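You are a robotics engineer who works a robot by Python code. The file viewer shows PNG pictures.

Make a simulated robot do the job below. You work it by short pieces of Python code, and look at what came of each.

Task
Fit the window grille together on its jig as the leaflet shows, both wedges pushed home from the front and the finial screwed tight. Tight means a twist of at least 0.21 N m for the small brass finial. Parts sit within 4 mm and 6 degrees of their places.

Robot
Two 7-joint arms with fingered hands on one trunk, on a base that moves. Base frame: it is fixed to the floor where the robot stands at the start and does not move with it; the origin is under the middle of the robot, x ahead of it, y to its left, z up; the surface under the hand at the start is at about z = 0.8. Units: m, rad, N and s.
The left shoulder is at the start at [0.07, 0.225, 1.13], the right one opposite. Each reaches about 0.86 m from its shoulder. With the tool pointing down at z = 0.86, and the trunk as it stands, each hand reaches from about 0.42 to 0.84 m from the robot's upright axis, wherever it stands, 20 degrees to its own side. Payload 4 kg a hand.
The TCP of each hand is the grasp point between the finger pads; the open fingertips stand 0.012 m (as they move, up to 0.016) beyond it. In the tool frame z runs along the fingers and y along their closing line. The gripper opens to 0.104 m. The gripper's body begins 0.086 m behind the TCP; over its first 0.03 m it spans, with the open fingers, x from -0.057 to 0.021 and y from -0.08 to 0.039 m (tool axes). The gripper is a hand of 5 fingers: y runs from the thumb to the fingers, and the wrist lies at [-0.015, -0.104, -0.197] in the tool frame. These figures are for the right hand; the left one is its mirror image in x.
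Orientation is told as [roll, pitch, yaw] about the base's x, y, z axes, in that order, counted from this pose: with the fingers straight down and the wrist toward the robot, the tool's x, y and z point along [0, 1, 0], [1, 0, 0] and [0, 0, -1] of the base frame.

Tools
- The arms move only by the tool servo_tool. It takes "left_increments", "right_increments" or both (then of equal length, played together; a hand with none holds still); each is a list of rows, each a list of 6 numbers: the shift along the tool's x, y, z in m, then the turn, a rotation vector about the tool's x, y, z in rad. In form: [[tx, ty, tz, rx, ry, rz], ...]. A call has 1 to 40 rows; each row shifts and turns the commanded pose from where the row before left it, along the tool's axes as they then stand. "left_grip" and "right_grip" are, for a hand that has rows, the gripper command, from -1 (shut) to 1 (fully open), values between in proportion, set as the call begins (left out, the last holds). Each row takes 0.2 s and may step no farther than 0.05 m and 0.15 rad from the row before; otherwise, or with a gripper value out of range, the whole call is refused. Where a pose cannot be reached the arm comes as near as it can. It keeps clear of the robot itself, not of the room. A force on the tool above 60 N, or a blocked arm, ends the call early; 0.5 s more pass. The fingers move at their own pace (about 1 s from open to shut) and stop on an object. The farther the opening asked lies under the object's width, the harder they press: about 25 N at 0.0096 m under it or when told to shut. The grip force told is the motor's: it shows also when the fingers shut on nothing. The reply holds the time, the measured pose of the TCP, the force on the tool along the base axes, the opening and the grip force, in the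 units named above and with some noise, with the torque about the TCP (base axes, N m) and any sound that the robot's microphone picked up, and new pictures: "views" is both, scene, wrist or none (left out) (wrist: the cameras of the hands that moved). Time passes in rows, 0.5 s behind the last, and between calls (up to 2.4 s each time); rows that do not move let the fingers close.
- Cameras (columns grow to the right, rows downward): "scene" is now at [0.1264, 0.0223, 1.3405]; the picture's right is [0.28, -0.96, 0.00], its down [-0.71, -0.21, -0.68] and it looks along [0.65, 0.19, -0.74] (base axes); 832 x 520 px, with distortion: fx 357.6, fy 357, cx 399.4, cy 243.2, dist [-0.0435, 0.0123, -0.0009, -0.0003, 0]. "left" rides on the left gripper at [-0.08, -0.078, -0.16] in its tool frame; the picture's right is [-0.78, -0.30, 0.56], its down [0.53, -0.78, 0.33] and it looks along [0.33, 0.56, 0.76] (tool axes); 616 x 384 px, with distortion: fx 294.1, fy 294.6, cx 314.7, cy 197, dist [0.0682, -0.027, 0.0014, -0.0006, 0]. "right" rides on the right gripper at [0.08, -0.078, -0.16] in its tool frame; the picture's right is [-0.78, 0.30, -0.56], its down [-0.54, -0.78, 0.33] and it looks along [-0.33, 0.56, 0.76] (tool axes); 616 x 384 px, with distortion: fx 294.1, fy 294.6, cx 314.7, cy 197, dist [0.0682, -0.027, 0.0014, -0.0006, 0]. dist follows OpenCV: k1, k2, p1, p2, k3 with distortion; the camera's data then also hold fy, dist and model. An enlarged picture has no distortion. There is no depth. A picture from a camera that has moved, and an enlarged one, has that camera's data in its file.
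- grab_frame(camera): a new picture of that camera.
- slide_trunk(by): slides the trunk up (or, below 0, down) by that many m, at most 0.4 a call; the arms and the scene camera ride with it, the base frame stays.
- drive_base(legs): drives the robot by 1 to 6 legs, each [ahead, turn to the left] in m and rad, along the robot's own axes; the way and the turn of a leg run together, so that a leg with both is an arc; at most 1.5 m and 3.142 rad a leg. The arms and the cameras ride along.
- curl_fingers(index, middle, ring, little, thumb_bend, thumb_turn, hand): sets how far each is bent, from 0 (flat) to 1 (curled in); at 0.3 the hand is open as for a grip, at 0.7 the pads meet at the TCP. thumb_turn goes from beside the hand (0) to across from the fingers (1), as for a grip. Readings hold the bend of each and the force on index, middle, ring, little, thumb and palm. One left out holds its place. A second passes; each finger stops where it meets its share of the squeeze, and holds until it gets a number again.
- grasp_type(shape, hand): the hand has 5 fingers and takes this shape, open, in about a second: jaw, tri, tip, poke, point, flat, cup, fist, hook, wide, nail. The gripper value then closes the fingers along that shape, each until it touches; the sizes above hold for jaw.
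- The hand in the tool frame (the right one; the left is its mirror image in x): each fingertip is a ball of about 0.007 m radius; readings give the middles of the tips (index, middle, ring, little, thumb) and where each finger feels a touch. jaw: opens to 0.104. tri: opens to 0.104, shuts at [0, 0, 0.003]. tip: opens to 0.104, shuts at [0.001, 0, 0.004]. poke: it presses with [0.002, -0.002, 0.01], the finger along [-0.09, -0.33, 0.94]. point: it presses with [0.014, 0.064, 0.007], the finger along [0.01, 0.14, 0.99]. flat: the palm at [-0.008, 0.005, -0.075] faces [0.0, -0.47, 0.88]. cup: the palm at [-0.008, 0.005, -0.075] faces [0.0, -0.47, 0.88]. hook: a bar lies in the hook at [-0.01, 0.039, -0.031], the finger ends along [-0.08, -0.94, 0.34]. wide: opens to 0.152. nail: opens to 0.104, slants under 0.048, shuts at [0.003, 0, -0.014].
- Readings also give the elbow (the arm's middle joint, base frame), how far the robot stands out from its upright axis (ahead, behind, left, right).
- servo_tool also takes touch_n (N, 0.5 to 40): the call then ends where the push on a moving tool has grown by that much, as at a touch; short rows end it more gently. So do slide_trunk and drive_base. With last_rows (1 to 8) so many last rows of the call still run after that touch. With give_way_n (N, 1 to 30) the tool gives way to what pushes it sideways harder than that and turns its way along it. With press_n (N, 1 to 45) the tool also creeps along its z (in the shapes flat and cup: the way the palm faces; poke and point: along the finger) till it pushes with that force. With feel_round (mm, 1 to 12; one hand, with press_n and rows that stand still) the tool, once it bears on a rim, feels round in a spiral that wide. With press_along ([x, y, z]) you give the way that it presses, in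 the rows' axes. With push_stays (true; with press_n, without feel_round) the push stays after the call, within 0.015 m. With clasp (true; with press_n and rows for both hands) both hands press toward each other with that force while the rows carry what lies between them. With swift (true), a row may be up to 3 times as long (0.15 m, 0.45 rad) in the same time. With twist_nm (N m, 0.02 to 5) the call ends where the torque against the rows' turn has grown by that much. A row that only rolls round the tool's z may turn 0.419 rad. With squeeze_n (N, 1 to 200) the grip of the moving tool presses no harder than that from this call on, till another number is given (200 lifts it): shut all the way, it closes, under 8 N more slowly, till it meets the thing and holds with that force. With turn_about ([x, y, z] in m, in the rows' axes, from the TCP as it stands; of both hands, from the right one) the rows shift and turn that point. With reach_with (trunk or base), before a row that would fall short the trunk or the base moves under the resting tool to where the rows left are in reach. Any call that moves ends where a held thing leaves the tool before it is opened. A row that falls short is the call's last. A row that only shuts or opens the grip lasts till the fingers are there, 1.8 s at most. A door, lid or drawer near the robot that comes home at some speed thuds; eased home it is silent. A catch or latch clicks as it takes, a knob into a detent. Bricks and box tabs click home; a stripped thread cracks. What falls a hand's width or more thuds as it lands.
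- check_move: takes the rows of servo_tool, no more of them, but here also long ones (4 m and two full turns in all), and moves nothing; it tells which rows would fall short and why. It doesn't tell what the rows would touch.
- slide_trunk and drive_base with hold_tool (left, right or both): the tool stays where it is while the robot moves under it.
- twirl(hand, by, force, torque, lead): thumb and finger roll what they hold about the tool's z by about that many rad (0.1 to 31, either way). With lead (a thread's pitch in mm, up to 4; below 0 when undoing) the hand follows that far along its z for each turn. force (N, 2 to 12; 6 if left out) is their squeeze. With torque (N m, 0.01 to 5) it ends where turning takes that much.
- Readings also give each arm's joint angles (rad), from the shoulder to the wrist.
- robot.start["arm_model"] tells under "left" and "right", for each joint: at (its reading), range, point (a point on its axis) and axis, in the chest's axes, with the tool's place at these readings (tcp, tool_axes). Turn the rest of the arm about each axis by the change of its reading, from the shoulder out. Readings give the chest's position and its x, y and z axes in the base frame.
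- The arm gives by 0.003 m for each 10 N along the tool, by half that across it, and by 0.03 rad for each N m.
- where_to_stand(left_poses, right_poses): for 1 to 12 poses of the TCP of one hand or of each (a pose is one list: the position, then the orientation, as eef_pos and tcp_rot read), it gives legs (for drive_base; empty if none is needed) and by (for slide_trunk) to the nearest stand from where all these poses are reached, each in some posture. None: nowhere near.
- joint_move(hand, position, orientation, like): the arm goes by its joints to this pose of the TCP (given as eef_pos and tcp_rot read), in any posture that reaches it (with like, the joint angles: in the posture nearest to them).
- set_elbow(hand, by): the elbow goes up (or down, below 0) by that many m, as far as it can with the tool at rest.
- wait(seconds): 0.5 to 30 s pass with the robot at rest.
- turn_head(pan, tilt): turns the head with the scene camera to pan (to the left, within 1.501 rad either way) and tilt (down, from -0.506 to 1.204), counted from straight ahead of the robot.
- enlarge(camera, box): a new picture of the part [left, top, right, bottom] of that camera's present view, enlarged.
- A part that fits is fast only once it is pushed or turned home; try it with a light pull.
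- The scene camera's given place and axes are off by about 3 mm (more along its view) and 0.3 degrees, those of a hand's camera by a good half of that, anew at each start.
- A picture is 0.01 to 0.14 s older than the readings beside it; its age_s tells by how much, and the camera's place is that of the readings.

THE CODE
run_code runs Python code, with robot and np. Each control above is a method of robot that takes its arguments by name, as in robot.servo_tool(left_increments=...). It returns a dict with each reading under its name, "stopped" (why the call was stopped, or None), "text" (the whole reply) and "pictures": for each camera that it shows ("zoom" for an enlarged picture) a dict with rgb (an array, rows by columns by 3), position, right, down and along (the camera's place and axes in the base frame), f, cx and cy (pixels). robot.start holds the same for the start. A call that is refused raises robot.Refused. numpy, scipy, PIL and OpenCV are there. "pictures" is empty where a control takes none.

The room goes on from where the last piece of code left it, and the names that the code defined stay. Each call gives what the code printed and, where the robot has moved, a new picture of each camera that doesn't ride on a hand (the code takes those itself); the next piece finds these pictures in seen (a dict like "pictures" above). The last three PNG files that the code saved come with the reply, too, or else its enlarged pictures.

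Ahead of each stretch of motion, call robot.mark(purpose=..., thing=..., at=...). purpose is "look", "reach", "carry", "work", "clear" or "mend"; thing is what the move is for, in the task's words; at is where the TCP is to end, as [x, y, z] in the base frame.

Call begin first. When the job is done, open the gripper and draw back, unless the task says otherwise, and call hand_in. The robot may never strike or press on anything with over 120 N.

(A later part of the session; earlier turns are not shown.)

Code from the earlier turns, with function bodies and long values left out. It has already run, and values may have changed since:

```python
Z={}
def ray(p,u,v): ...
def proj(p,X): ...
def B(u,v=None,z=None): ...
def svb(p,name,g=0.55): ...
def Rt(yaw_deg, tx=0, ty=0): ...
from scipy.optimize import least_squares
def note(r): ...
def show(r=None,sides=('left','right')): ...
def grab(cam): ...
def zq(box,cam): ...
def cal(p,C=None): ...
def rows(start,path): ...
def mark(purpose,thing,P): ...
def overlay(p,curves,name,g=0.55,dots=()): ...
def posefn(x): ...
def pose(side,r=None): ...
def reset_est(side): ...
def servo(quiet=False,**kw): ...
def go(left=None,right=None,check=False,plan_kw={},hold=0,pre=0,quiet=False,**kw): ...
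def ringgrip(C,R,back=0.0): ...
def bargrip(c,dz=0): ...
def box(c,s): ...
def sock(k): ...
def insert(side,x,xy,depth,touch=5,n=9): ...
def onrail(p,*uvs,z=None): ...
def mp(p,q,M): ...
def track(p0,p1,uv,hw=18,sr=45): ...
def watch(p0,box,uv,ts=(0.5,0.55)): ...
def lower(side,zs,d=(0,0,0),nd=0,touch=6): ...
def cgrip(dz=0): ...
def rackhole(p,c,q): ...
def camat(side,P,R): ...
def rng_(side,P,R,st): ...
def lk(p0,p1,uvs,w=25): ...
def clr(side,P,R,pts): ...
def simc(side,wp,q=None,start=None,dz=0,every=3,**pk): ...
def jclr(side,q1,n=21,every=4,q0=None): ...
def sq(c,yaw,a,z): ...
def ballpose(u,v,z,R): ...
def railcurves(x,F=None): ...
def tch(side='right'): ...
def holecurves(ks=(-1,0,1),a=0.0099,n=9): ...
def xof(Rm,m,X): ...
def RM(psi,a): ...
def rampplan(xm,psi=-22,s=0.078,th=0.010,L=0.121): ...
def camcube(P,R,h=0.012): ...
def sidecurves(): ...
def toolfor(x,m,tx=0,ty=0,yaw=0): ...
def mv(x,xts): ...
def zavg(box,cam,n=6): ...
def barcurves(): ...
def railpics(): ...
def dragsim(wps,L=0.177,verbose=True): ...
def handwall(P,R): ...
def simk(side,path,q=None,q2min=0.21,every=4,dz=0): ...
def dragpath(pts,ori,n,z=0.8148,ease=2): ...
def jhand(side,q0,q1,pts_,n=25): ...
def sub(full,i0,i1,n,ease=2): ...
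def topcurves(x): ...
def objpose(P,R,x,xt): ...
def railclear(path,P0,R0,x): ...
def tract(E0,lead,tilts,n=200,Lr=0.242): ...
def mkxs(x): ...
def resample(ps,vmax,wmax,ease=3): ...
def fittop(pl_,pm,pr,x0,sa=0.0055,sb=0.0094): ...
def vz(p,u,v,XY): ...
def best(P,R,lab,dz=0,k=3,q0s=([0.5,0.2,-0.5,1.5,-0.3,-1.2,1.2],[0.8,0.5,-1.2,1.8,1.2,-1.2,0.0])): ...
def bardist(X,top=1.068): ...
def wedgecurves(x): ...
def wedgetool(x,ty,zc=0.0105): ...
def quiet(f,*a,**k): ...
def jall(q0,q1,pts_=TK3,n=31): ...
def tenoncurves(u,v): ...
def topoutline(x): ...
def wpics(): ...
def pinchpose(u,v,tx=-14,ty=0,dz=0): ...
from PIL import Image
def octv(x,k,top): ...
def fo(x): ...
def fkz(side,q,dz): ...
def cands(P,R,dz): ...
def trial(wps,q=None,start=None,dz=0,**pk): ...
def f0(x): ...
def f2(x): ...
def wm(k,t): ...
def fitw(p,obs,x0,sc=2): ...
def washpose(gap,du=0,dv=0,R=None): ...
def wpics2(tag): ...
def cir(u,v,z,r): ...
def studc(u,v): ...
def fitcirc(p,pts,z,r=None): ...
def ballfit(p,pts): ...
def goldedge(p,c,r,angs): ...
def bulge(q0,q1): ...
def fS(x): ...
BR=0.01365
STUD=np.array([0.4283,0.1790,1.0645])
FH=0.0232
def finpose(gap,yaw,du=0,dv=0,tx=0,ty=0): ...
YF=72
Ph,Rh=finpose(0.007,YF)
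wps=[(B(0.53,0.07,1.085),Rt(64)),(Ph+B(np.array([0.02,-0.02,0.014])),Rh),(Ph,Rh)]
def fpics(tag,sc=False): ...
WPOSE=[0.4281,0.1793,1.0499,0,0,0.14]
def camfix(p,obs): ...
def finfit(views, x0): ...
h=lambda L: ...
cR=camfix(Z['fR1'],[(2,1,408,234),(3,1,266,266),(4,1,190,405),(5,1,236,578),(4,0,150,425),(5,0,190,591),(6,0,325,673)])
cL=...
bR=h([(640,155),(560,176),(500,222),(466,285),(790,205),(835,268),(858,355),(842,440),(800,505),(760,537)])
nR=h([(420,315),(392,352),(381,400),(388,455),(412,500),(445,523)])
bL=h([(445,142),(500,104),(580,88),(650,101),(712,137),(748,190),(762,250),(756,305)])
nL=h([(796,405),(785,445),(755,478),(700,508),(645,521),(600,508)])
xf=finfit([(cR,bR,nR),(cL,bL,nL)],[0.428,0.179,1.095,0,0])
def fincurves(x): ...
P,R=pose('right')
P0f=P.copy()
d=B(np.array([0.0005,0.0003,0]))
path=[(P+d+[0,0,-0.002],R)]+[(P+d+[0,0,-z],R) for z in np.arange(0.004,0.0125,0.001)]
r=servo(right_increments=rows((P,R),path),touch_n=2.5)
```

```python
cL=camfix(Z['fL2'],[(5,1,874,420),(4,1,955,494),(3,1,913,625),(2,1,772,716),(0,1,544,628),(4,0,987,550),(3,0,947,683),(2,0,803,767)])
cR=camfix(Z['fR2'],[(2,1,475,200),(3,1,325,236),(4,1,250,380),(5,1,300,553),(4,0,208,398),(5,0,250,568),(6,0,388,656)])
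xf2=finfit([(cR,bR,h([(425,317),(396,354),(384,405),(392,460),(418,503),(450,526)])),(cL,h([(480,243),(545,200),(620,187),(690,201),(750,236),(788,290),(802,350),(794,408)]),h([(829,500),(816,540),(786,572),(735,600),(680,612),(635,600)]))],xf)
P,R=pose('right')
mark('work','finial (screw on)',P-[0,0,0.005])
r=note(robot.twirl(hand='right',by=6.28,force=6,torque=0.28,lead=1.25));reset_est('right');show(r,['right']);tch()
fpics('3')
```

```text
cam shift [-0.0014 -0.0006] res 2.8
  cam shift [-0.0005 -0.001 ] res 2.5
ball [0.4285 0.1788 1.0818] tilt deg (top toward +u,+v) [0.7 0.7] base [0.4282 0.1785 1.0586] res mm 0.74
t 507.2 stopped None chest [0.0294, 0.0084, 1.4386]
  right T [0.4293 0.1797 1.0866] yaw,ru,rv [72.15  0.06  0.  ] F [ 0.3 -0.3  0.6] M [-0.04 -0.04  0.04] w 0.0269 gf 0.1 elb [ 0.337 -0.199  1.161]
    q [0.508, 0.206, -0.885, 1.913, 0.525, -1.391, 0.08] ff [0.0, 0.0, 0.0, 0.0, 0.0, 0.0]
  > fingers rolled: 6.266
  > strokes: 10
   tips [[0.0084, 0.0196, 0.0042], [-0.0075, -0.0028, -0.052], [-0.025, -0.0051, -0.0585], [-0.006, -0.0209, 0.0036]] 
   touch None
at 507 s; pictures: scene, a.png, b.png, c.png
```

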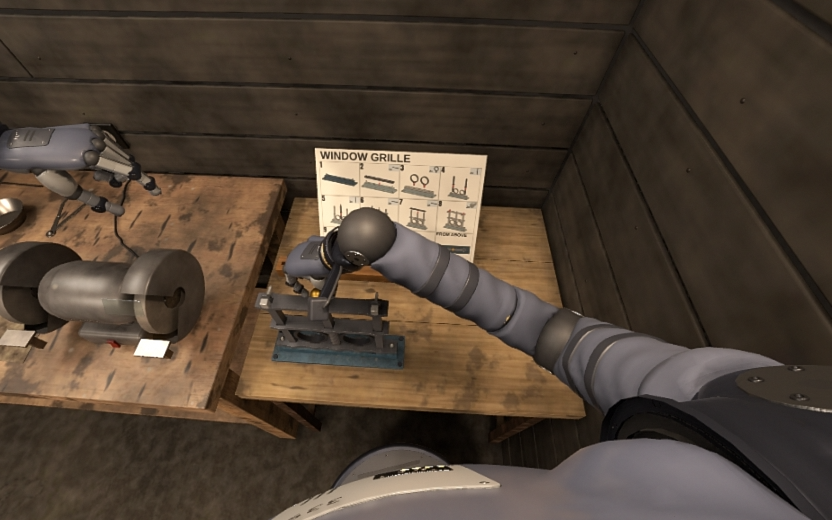

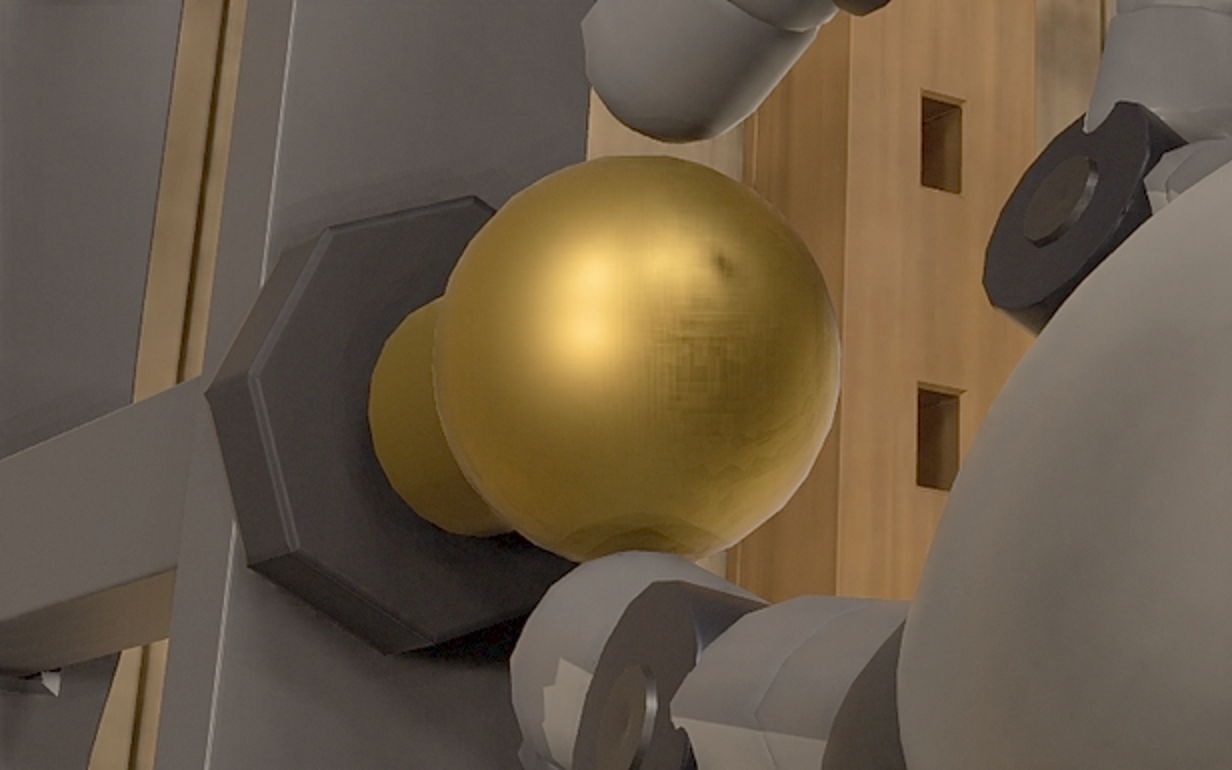

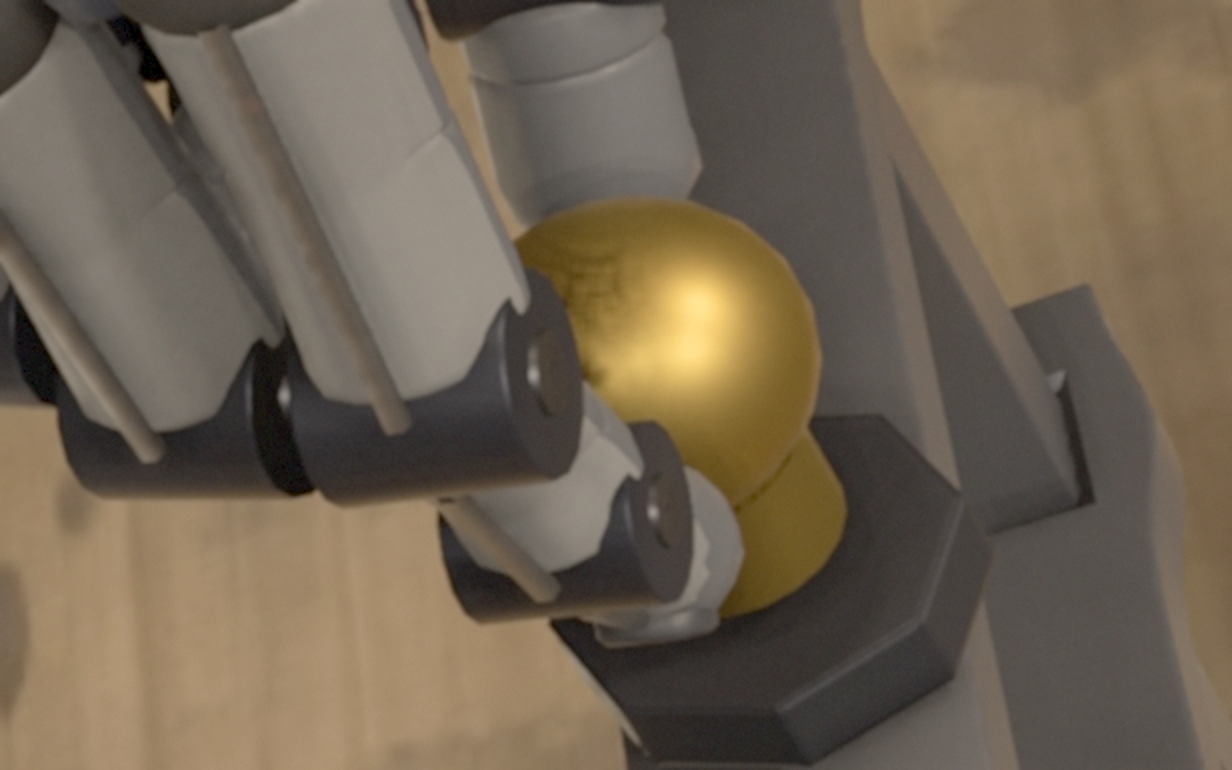

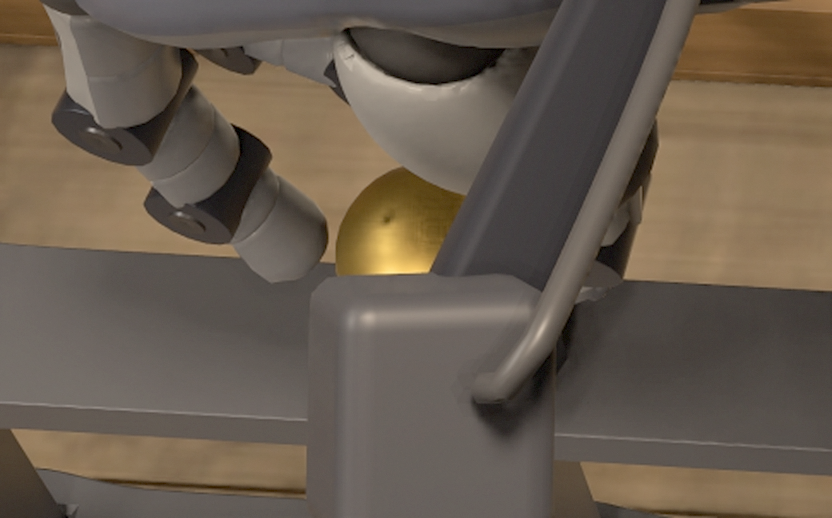

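```python
cL=camfix(Z['fL3'],[(5,1,883,417),(4,1,961,491),(3,1,920,622),(2,1,779,712),(0,1,552,623),(4,0,993,546),(3,0,953,680),(2,0,809,764)])
cR=camfix(Z['fR3'],[(2,1,475,196),(3,1,324,230),(4,1,248,376),(5,1,298,551),(4,0,205,394),(5,0,249,567),(6,0,389,655)])
xf3=finfit([(cR,h([(640,155),(555,173),(490,220),(450,280),(770,203),(820,272),(840,360),(824,440),(780,510),(730,545),(545,550)]),h([(410,315),(381,352),(368,405),(377,460),(405,503),(445,530)])),(cL,h([(515,238),(570,207),(640,197),(710,211),(768,248),(805,300),(821,360),(812,418)]),h([(847,510),(834,550),(803,583),(760,607),(725,616)]))],xf2)
print((xf2-xf3).round(4))
```

```text
cam shift [-0.0018 -0.0004] res 3.1
  cam shift [-0.0004 -0.0007] res 2.5
ball [0.4283 0.1788 1.0799] tilt deg (top toward +u,+v) [1.1 0.4] base [0.4279 0.1786 1.0567] res mm 0.24
[ 0.0002  0.      0.0018 -0.0065  0.0065]
at 507 s; pictures: none, as the robot has not moved
```

```python
r=note(robot.twirl(hand='right',by=18,force=7,torque=0.28,lead=1.5));reset_est('right');show(r,['right']);tch()
print(r['text'][-900:])
fpics('4')
```

```text
t 566.9 stopped None chest [0.0294, 0.0085, 1.4386]
  right T [0.4302 0.1792 1.0829] yaw,ru,rv [72.15  0.06  0.  ] F [-0.3 -0.6 -0.7] M [-0.02  0.01 -0.01] w 0.0244 gf 0.1 elb [ 0.335 -0.198  1.161]
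    q [0.503, 0.208, -0.888, 1.908, 0.522, -1.381, 0.077] ff [0.0, 0.0, 0.0, 0.0, 0.1, 0.1]
  > fingers rolled: 18.012
  > strokes: 29
   tips [[0.007, 0.0198, 0.0039], [-0.0085, -0.0033, -0.0514], [-0.0243, -0.0073, -0.0584], [-0.0085, -0.0201, 0.0027]] 
   touch None
29]
right_tcp_rot: [0.001, 0.0, 1.522]
right_wrist_force: [-0.1, -0.6, -0.7]
right_mean force: [0.07, -1.0, 0.41]
right_ft_torque: [-0.02, 0.0, -0.01]
right_width: 0.0244
right_grip_force: 0.1
right_shape: tip
right_bend: [0.6, 0.96, 0.97, 0.99, 0.64, 1.0]
right_finger forces: [0.0, 0.0, 0.0, 0.0, 0.1, 0.1]
right_fingertips: [[0.007, 0.0198, 0.0039], [-0.0085, -0.0033, -0.0514], [-0.0243, -0.0073, -0.0584], [-0.0354, -0.007, -0.0657], [-0.0085, -0.0201, 0.0027]]
right_joint angles: [0.503, 0.208, -0.888, 1.908, 0.522, -1.381, 0.077]
right_elbow: [0.3746, -0.1048, 1.1608]
trunk travel left (down, up): [-0.934, 0.006]
robot x, y, heading: [0.0266, 0.007, 0.548]
stands out: [0.59, 0.27, 0.576, 0.346]
chest position: [0.0294, 0.0085, 1.4386]
chest axes: [[0.856, 0.517, -0.0002], [-0.517, 0.856, -0.0002], [0.0001, 0.0002, 1.0]]
head pan, tilt: [-0.22, 0.948]
fingers rolled: 18.012
strokes: 29
at 567 s; pictures: scene, a.png, b.png, c.png
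```

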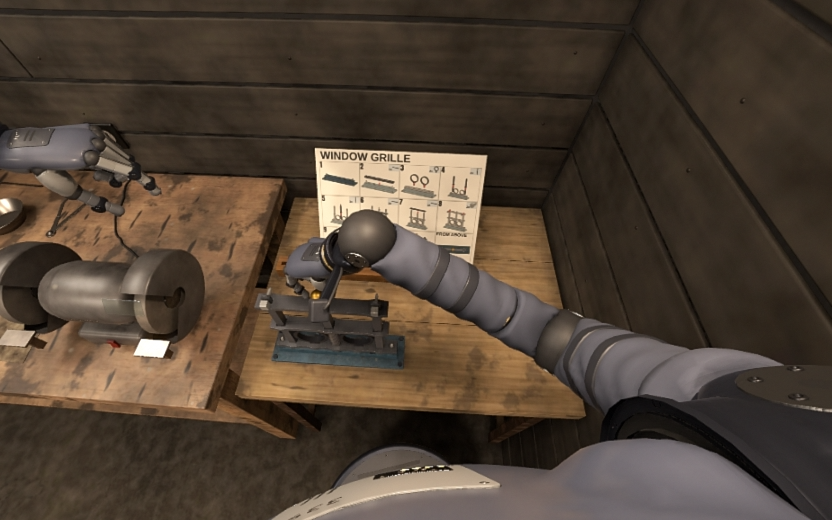

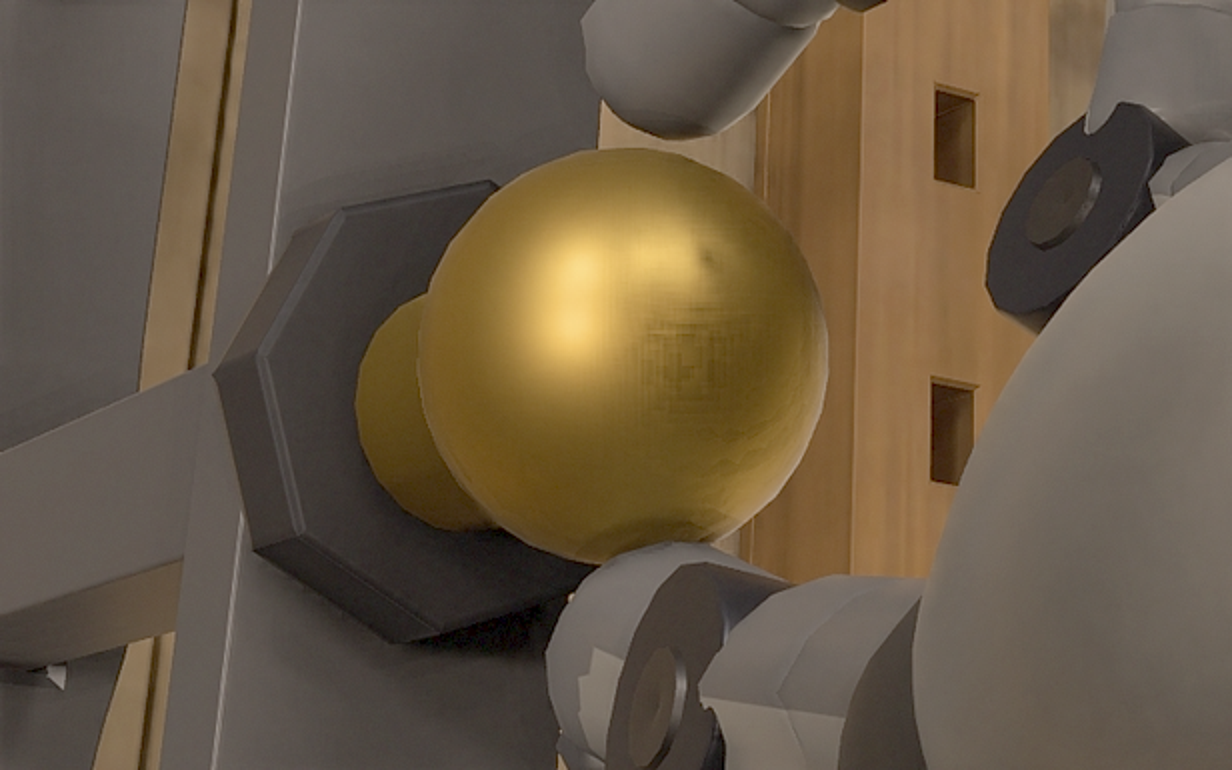

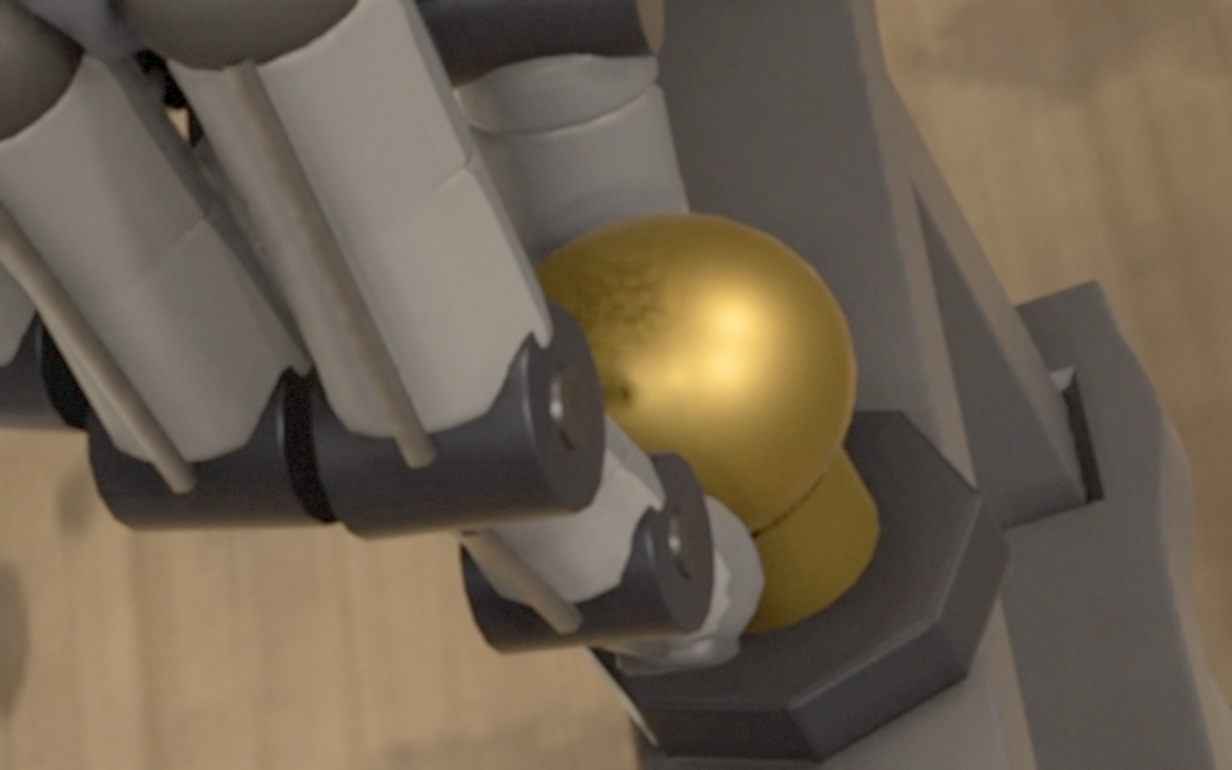

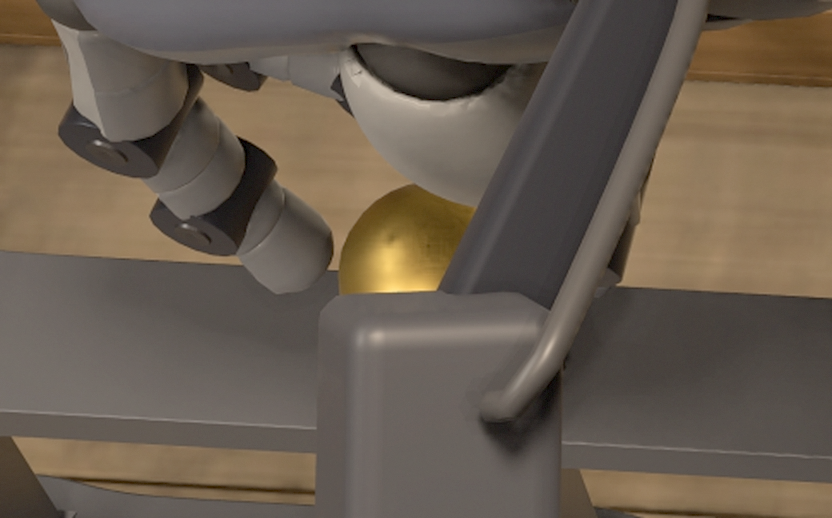

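```python
cL=camfix(Z['fL4'],[(5,1,901,412),(4,1,978,488),(3,1,936,620),(2,1,792,707),(4,0,1010,545),(3,0,968,676),(2,0,822,760)])
cR=camfix(Z['fR4'],[(2,1,491,181),(3,1,338,212),(4,1,257,357),(5,1,303,535),(4,0,214,376),(5,0,253,552),(6,0,394,643)])
xf4=finfit([(cR,h([(630,148),(545,165),(478,210),(435,275),(760,198),(809,265),(829,355),(813,435),(770,505),(720,540),(540,550)]),h([(398,308),(368,345),(355,400),(364,455),(392,498),(432,525)])),(cL,h([(540,262),(605,224),(680,213),(750,228),(806,266),(842,318),(857,376),(848,434)]),h([(879,526),(866,566),(835,600),(790,625),(755,633)]))],xf3)
print((xf3-xf4).round(4))
print(robot.check_move(right_increments=[[0,0,0,0,0,0.9]])['text'])
```

```text
cam shift [-0.003  -0.0002] res 3.0
  cam shift [ 0.0001 -0.0011] res 3.9
ball [0.4278 0.1784 1.0767] tilt deg (top toward +u,+v) [ 0.3 -0.2] base [0.4277 0.1784 1.0535] res mm 0.41
[0.0005 0.0004 0.0032 0.0134 0.0095]
every row is in reach
right fingertips at the last pose, as now bent (base frame): [[0.38, 0.302, 1.079], [0.371, 0.276, 1.135], [0.377, 0.261, 1.142], [0.383, 0.251, 1.148], [0.356, 0.267, 1.08]]
at 567 s; pictures: scene
```

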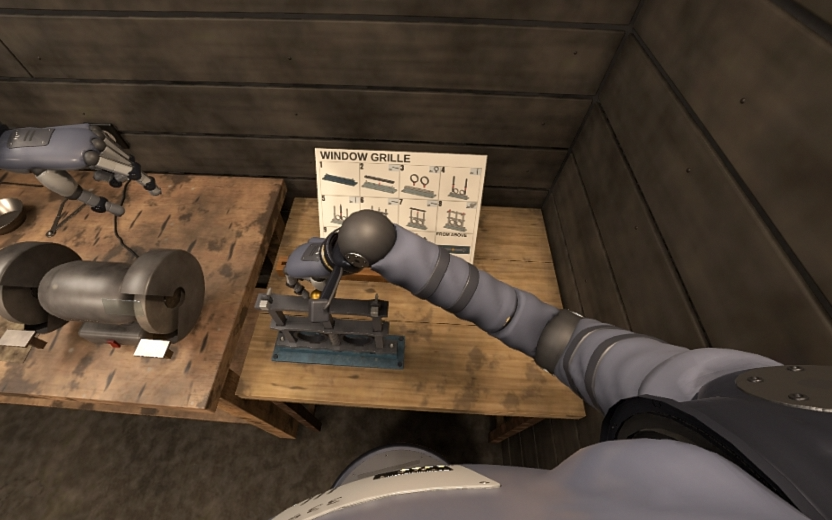

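```python
mark('work','finial (screw tight)',pose('right')[0])
r=note(robot.twirl(hand='right',by=5.0,force=10,torque=0.28,lead=1.25));reset_est('right');show(r,['right']);tch()
print(r['text'][-500:])
fpics('5')
```

```text
t 589.8 stopped None chest [0.0294, 0.0085, 1.4386]
  right T [0.4293 0.1802 1.0817] yaw,ru,rv [72.15  0.06  0.  ] F [-0.3 -1.4  0.1] M [ 0.02  0.01 -0.01] w 0.0243 gf 0.2 elb [ 0.335 -0.198  1.161]
    q [0.501, 0.208, -0.888, 1.906, 0.522, -1.379, 0.077] ff [0.0, 0.0, 0.1, 0.1, 0.1, 0.0]
  > fingers rolled: 4.992
  > strokes: 10
   tips [[0.008, 0.0182, 0.004], [-0.0087, -0.0033, -0.0506], [-0.0252, -0.0066, -0.0595], [-0.0084, -0.0205, 0.0039]] 
   touch None
-0.0595], [-0.0372, -0.007, -0.0645], [-0.0084, -0.0205, 0.0039]]
right_joint angles: [0.501, 0.208, -0.888, 1.906, 0.522, -1.379, 0.077]
right_elbow: [0.3746, -0.1048, 1.1608]
trunk travel left (down, up): [-0.934, 0.006]
robot x, y, heading: [0.0266, 0.007, 0.548]
stands out: [0.59, 0.27, 0.576, 0.347]
chest position: [0.0294, 0.0085, 1.4386]
chest axes: [[0.856, 0.5169, -0.0002], [-0.5169, 0.856, -0.0002], [0.0001, 0.0003, 1.0]]
head pan, tilt: [-0.22, 0.948]
fingers rolled: 4.992
strokes: 10
at 590 s; pictures: scene, a.png, b.png, c.png
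```

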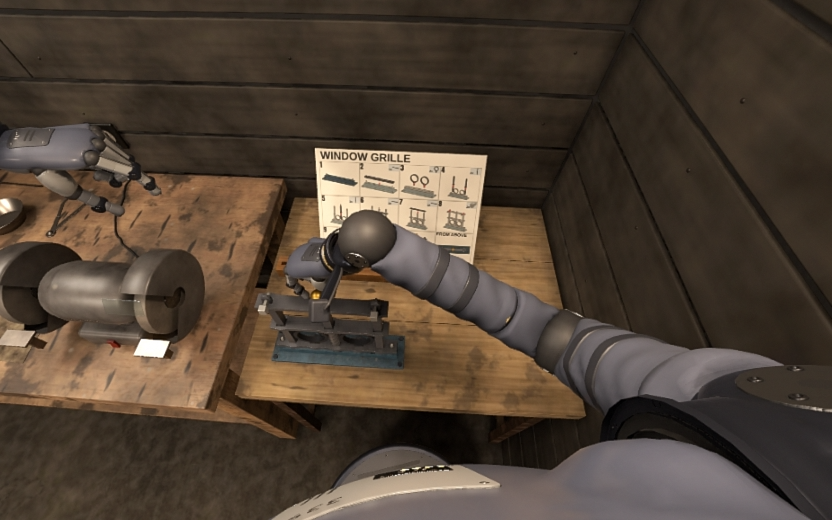

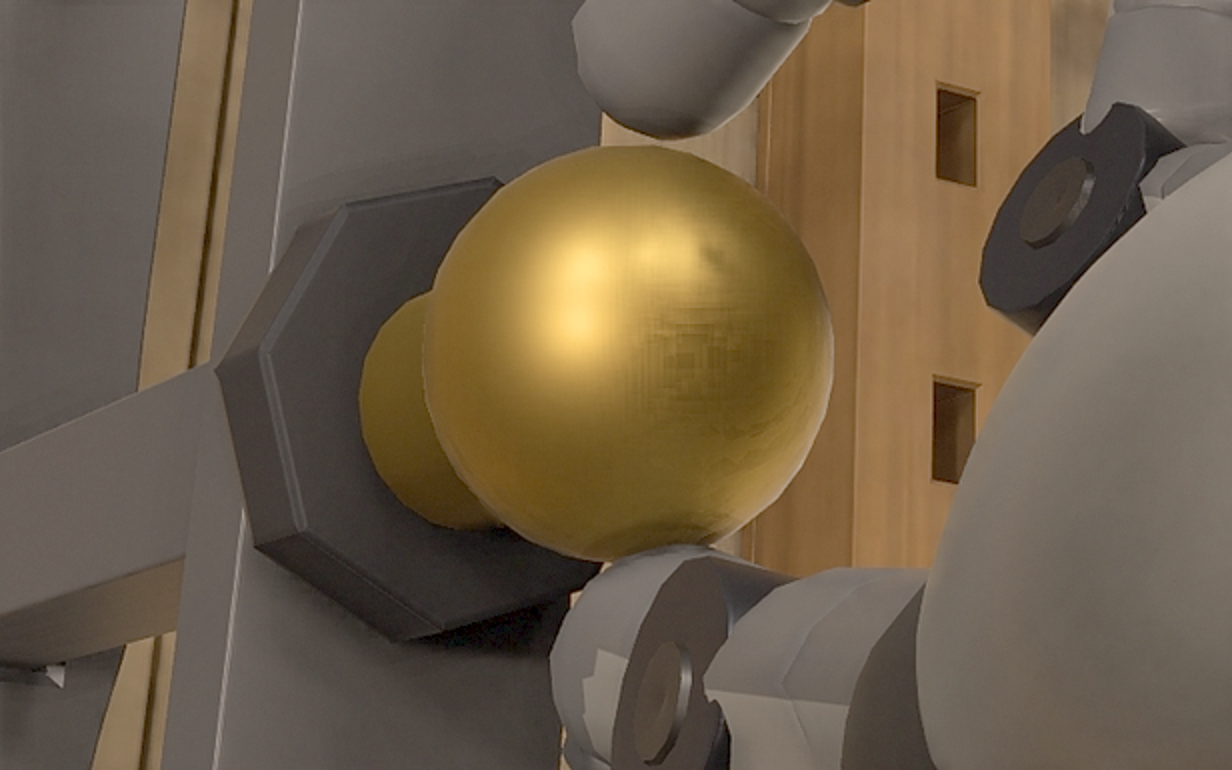

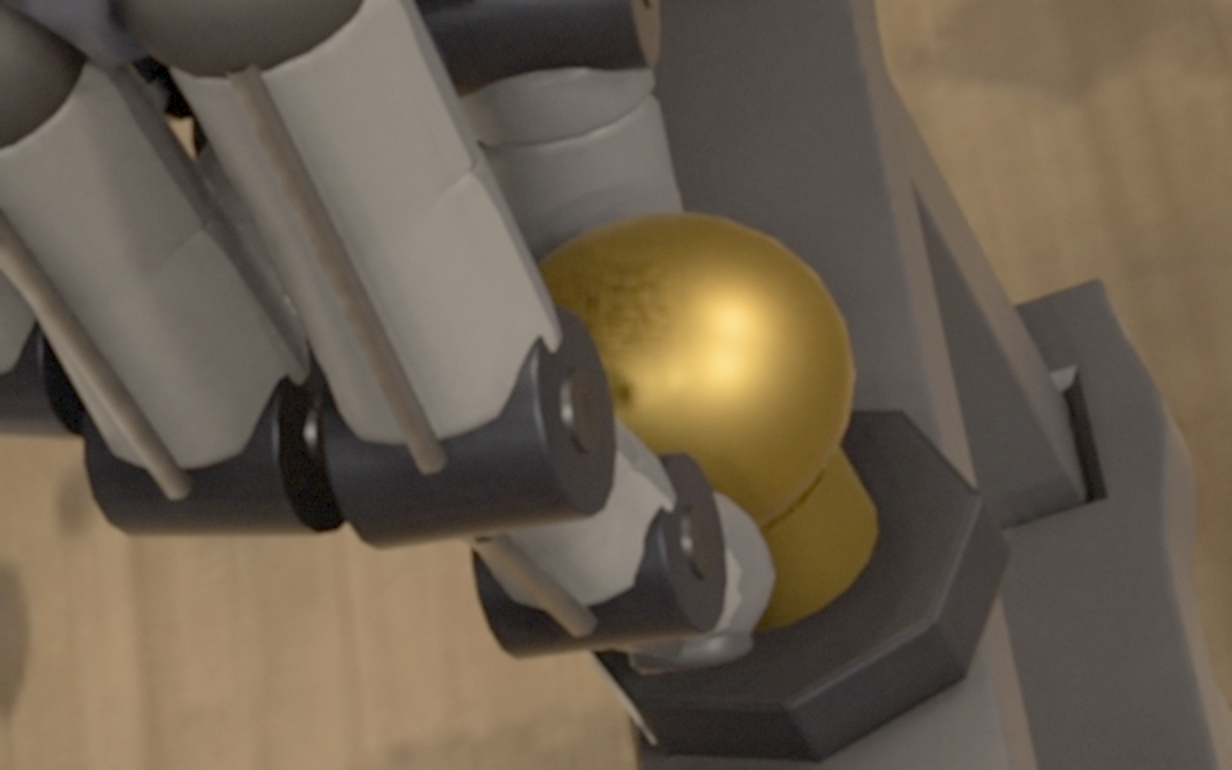

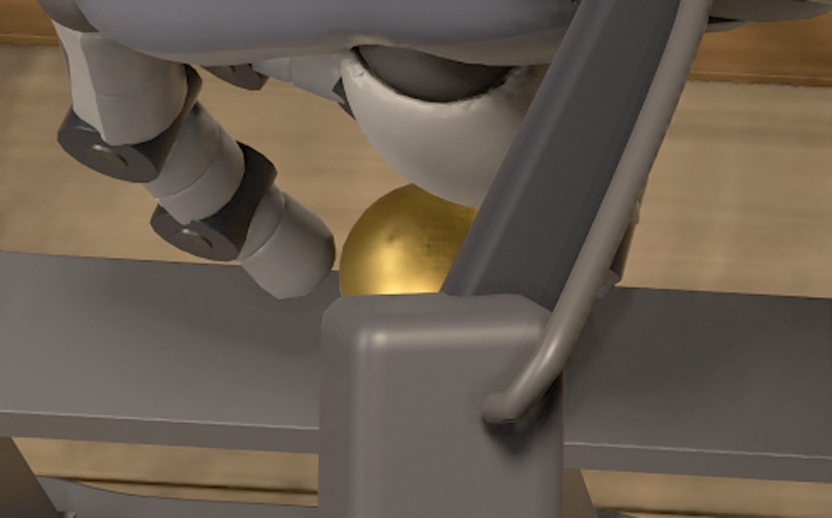

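```python
Z['gr2']=zq([245,275,405,375],'scene');svb(Z['gr2'],'a.png')
Z['wl2']=zq([440,215,520,275],'left');svb(Z['wl2'],'b.png')
Z['wr2']=zq([352,282,400,322],'scene');svb(Z['wr2'],'c.png')
```

```text
at 590 s; pictures: a.png, b.png, c.png
```

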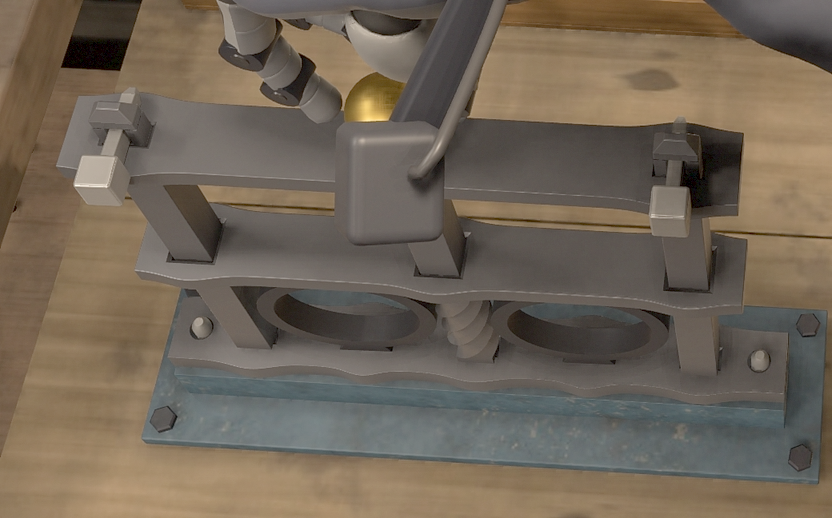

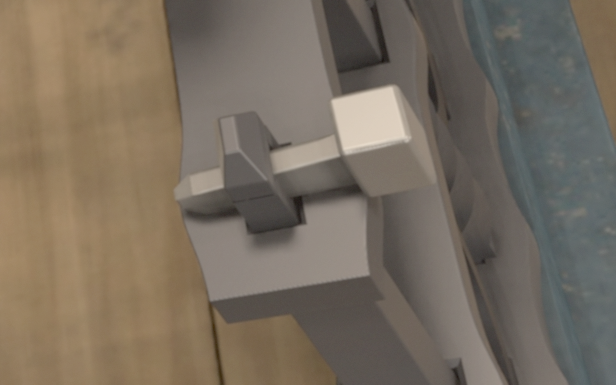

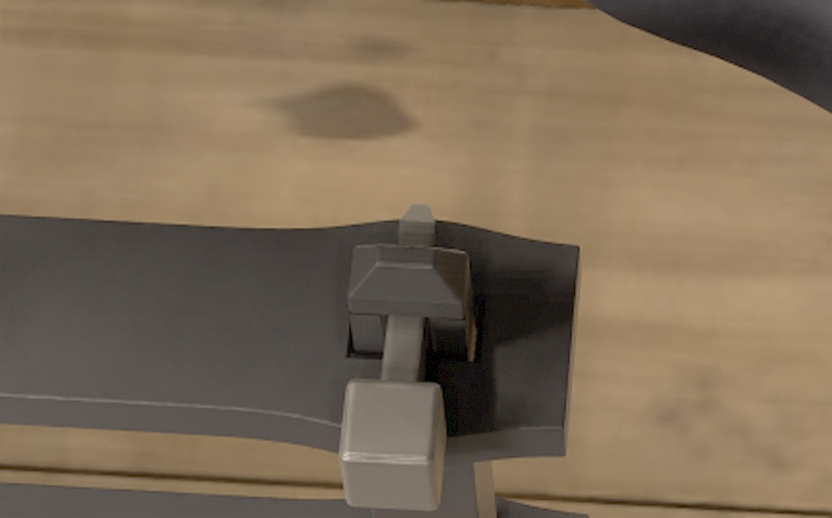

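```python
Z['wl2s']=zq([240,284,288,322],'scene')
def ov2(p,cur,name):
    im=overlay(p,cur,None,g=0.7);Image.fromarray(im).resize((int(im.shape[1]*1.5),int(im.shape[0]*1.5)),Image.BICUBIC).save(name)
curL=tenoncurves(0.4262,0.278)+wedgecurves([0.4262-0.0235,0.278,1.046,0,0,0.43])
curR=tenoncurves(0.4278,0.0778)+wedgecurves([0.4278-0.0235,0.0778,1.046,0,0,0.43])
ov2(Z['wl2'],curL,'a.png');ov2(Z['wl2s'],curL,'b.png');ov2(Z['wr2'],curR,'c.png')
```

```text
at 590 s; pictures: a.png, b.png, c.png
```

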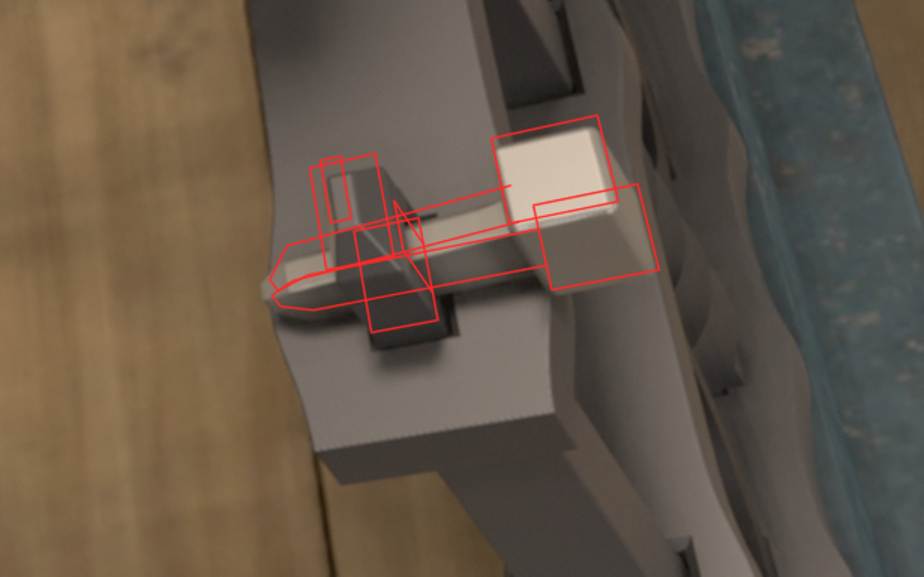

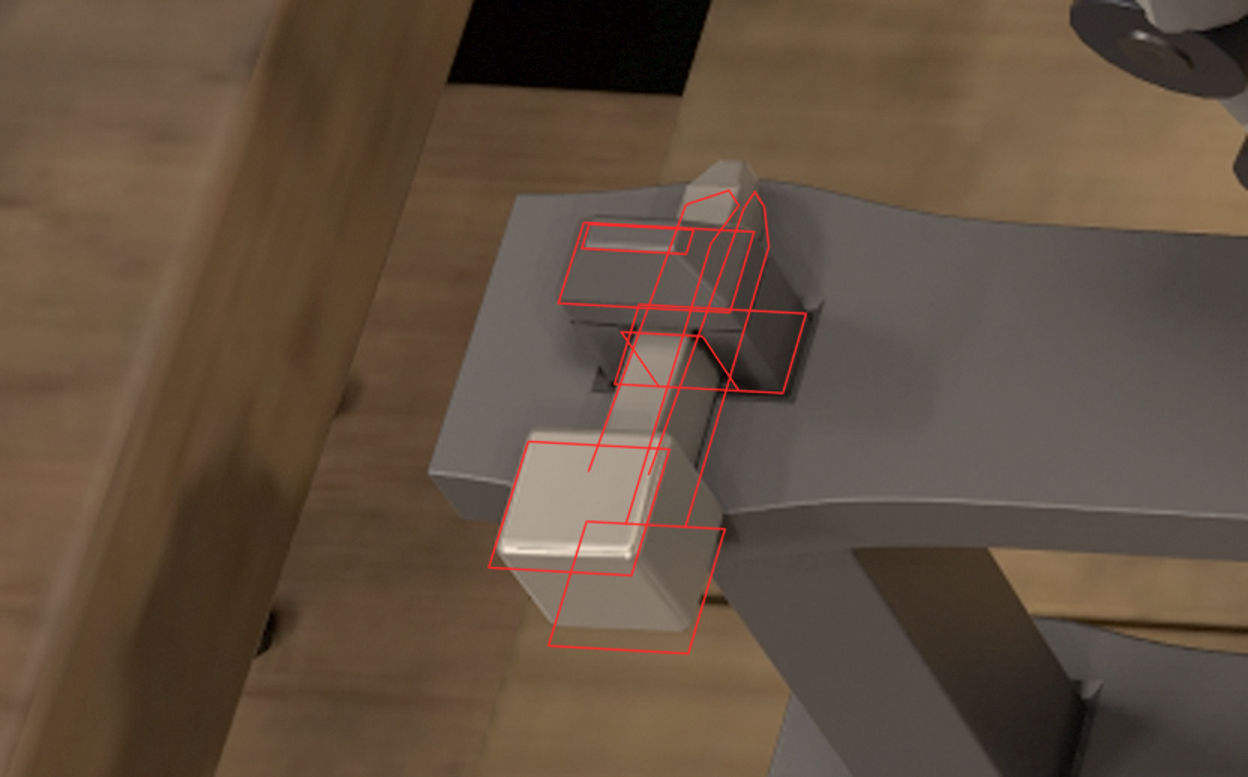

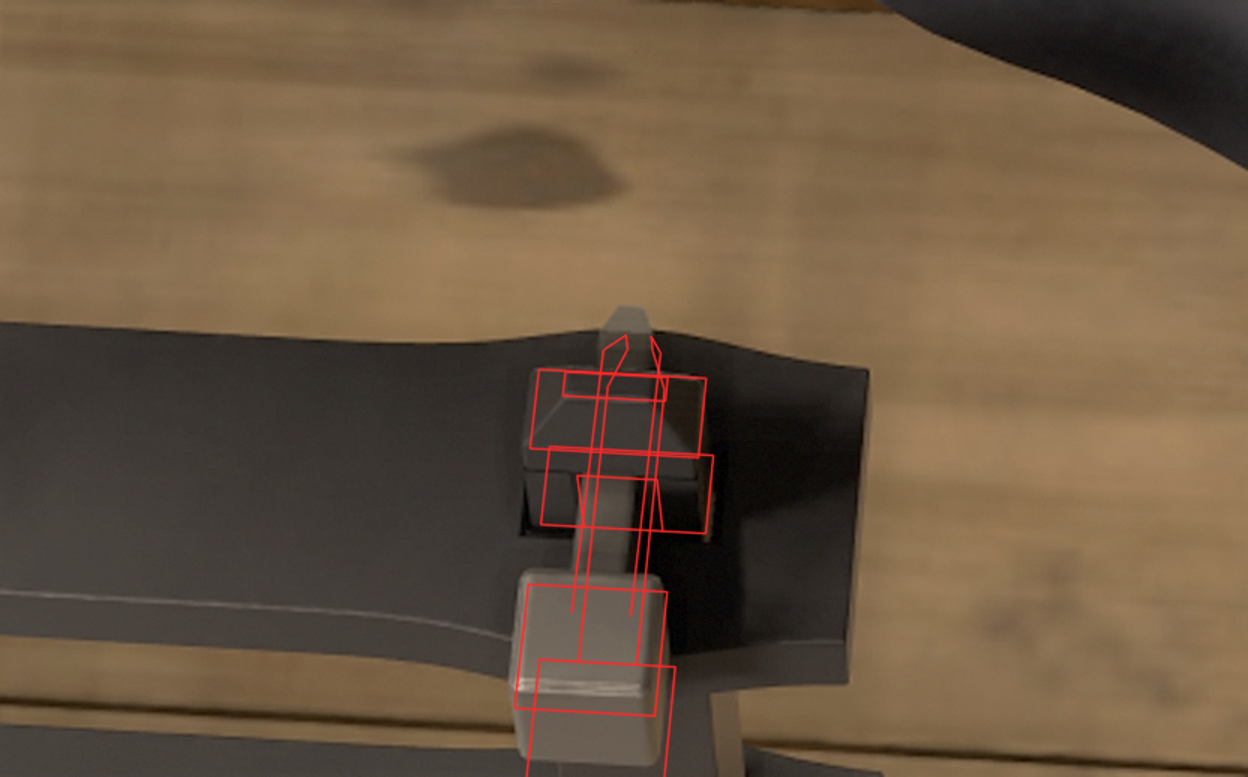

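```python
Z['wl3']=zq([458,222,502,256],'left')
im=(255*(Z['wl3']['rgb']/255.)**0.6).astype(np.uint8);Image.fromarray(im).resize((1232,770),Image.BICUBIC).save('a.png')
im=(255*(Z['wl2s']['rgb']/255.)**0.6).astype(np.uint8)[80:450,270:600];Image.fromarray(im).resize((990,1110),Image.BICUBIC).save('b.png')
im=(255*(Z['waL']['rgb']/255.)**0.6).astype(np.uint8);Image.fromarray(im).resize((1232,770),Image.BICUBIC).save('c.png')
```

```text
at 590 s; pictures: a.png, b.png, c.png
```

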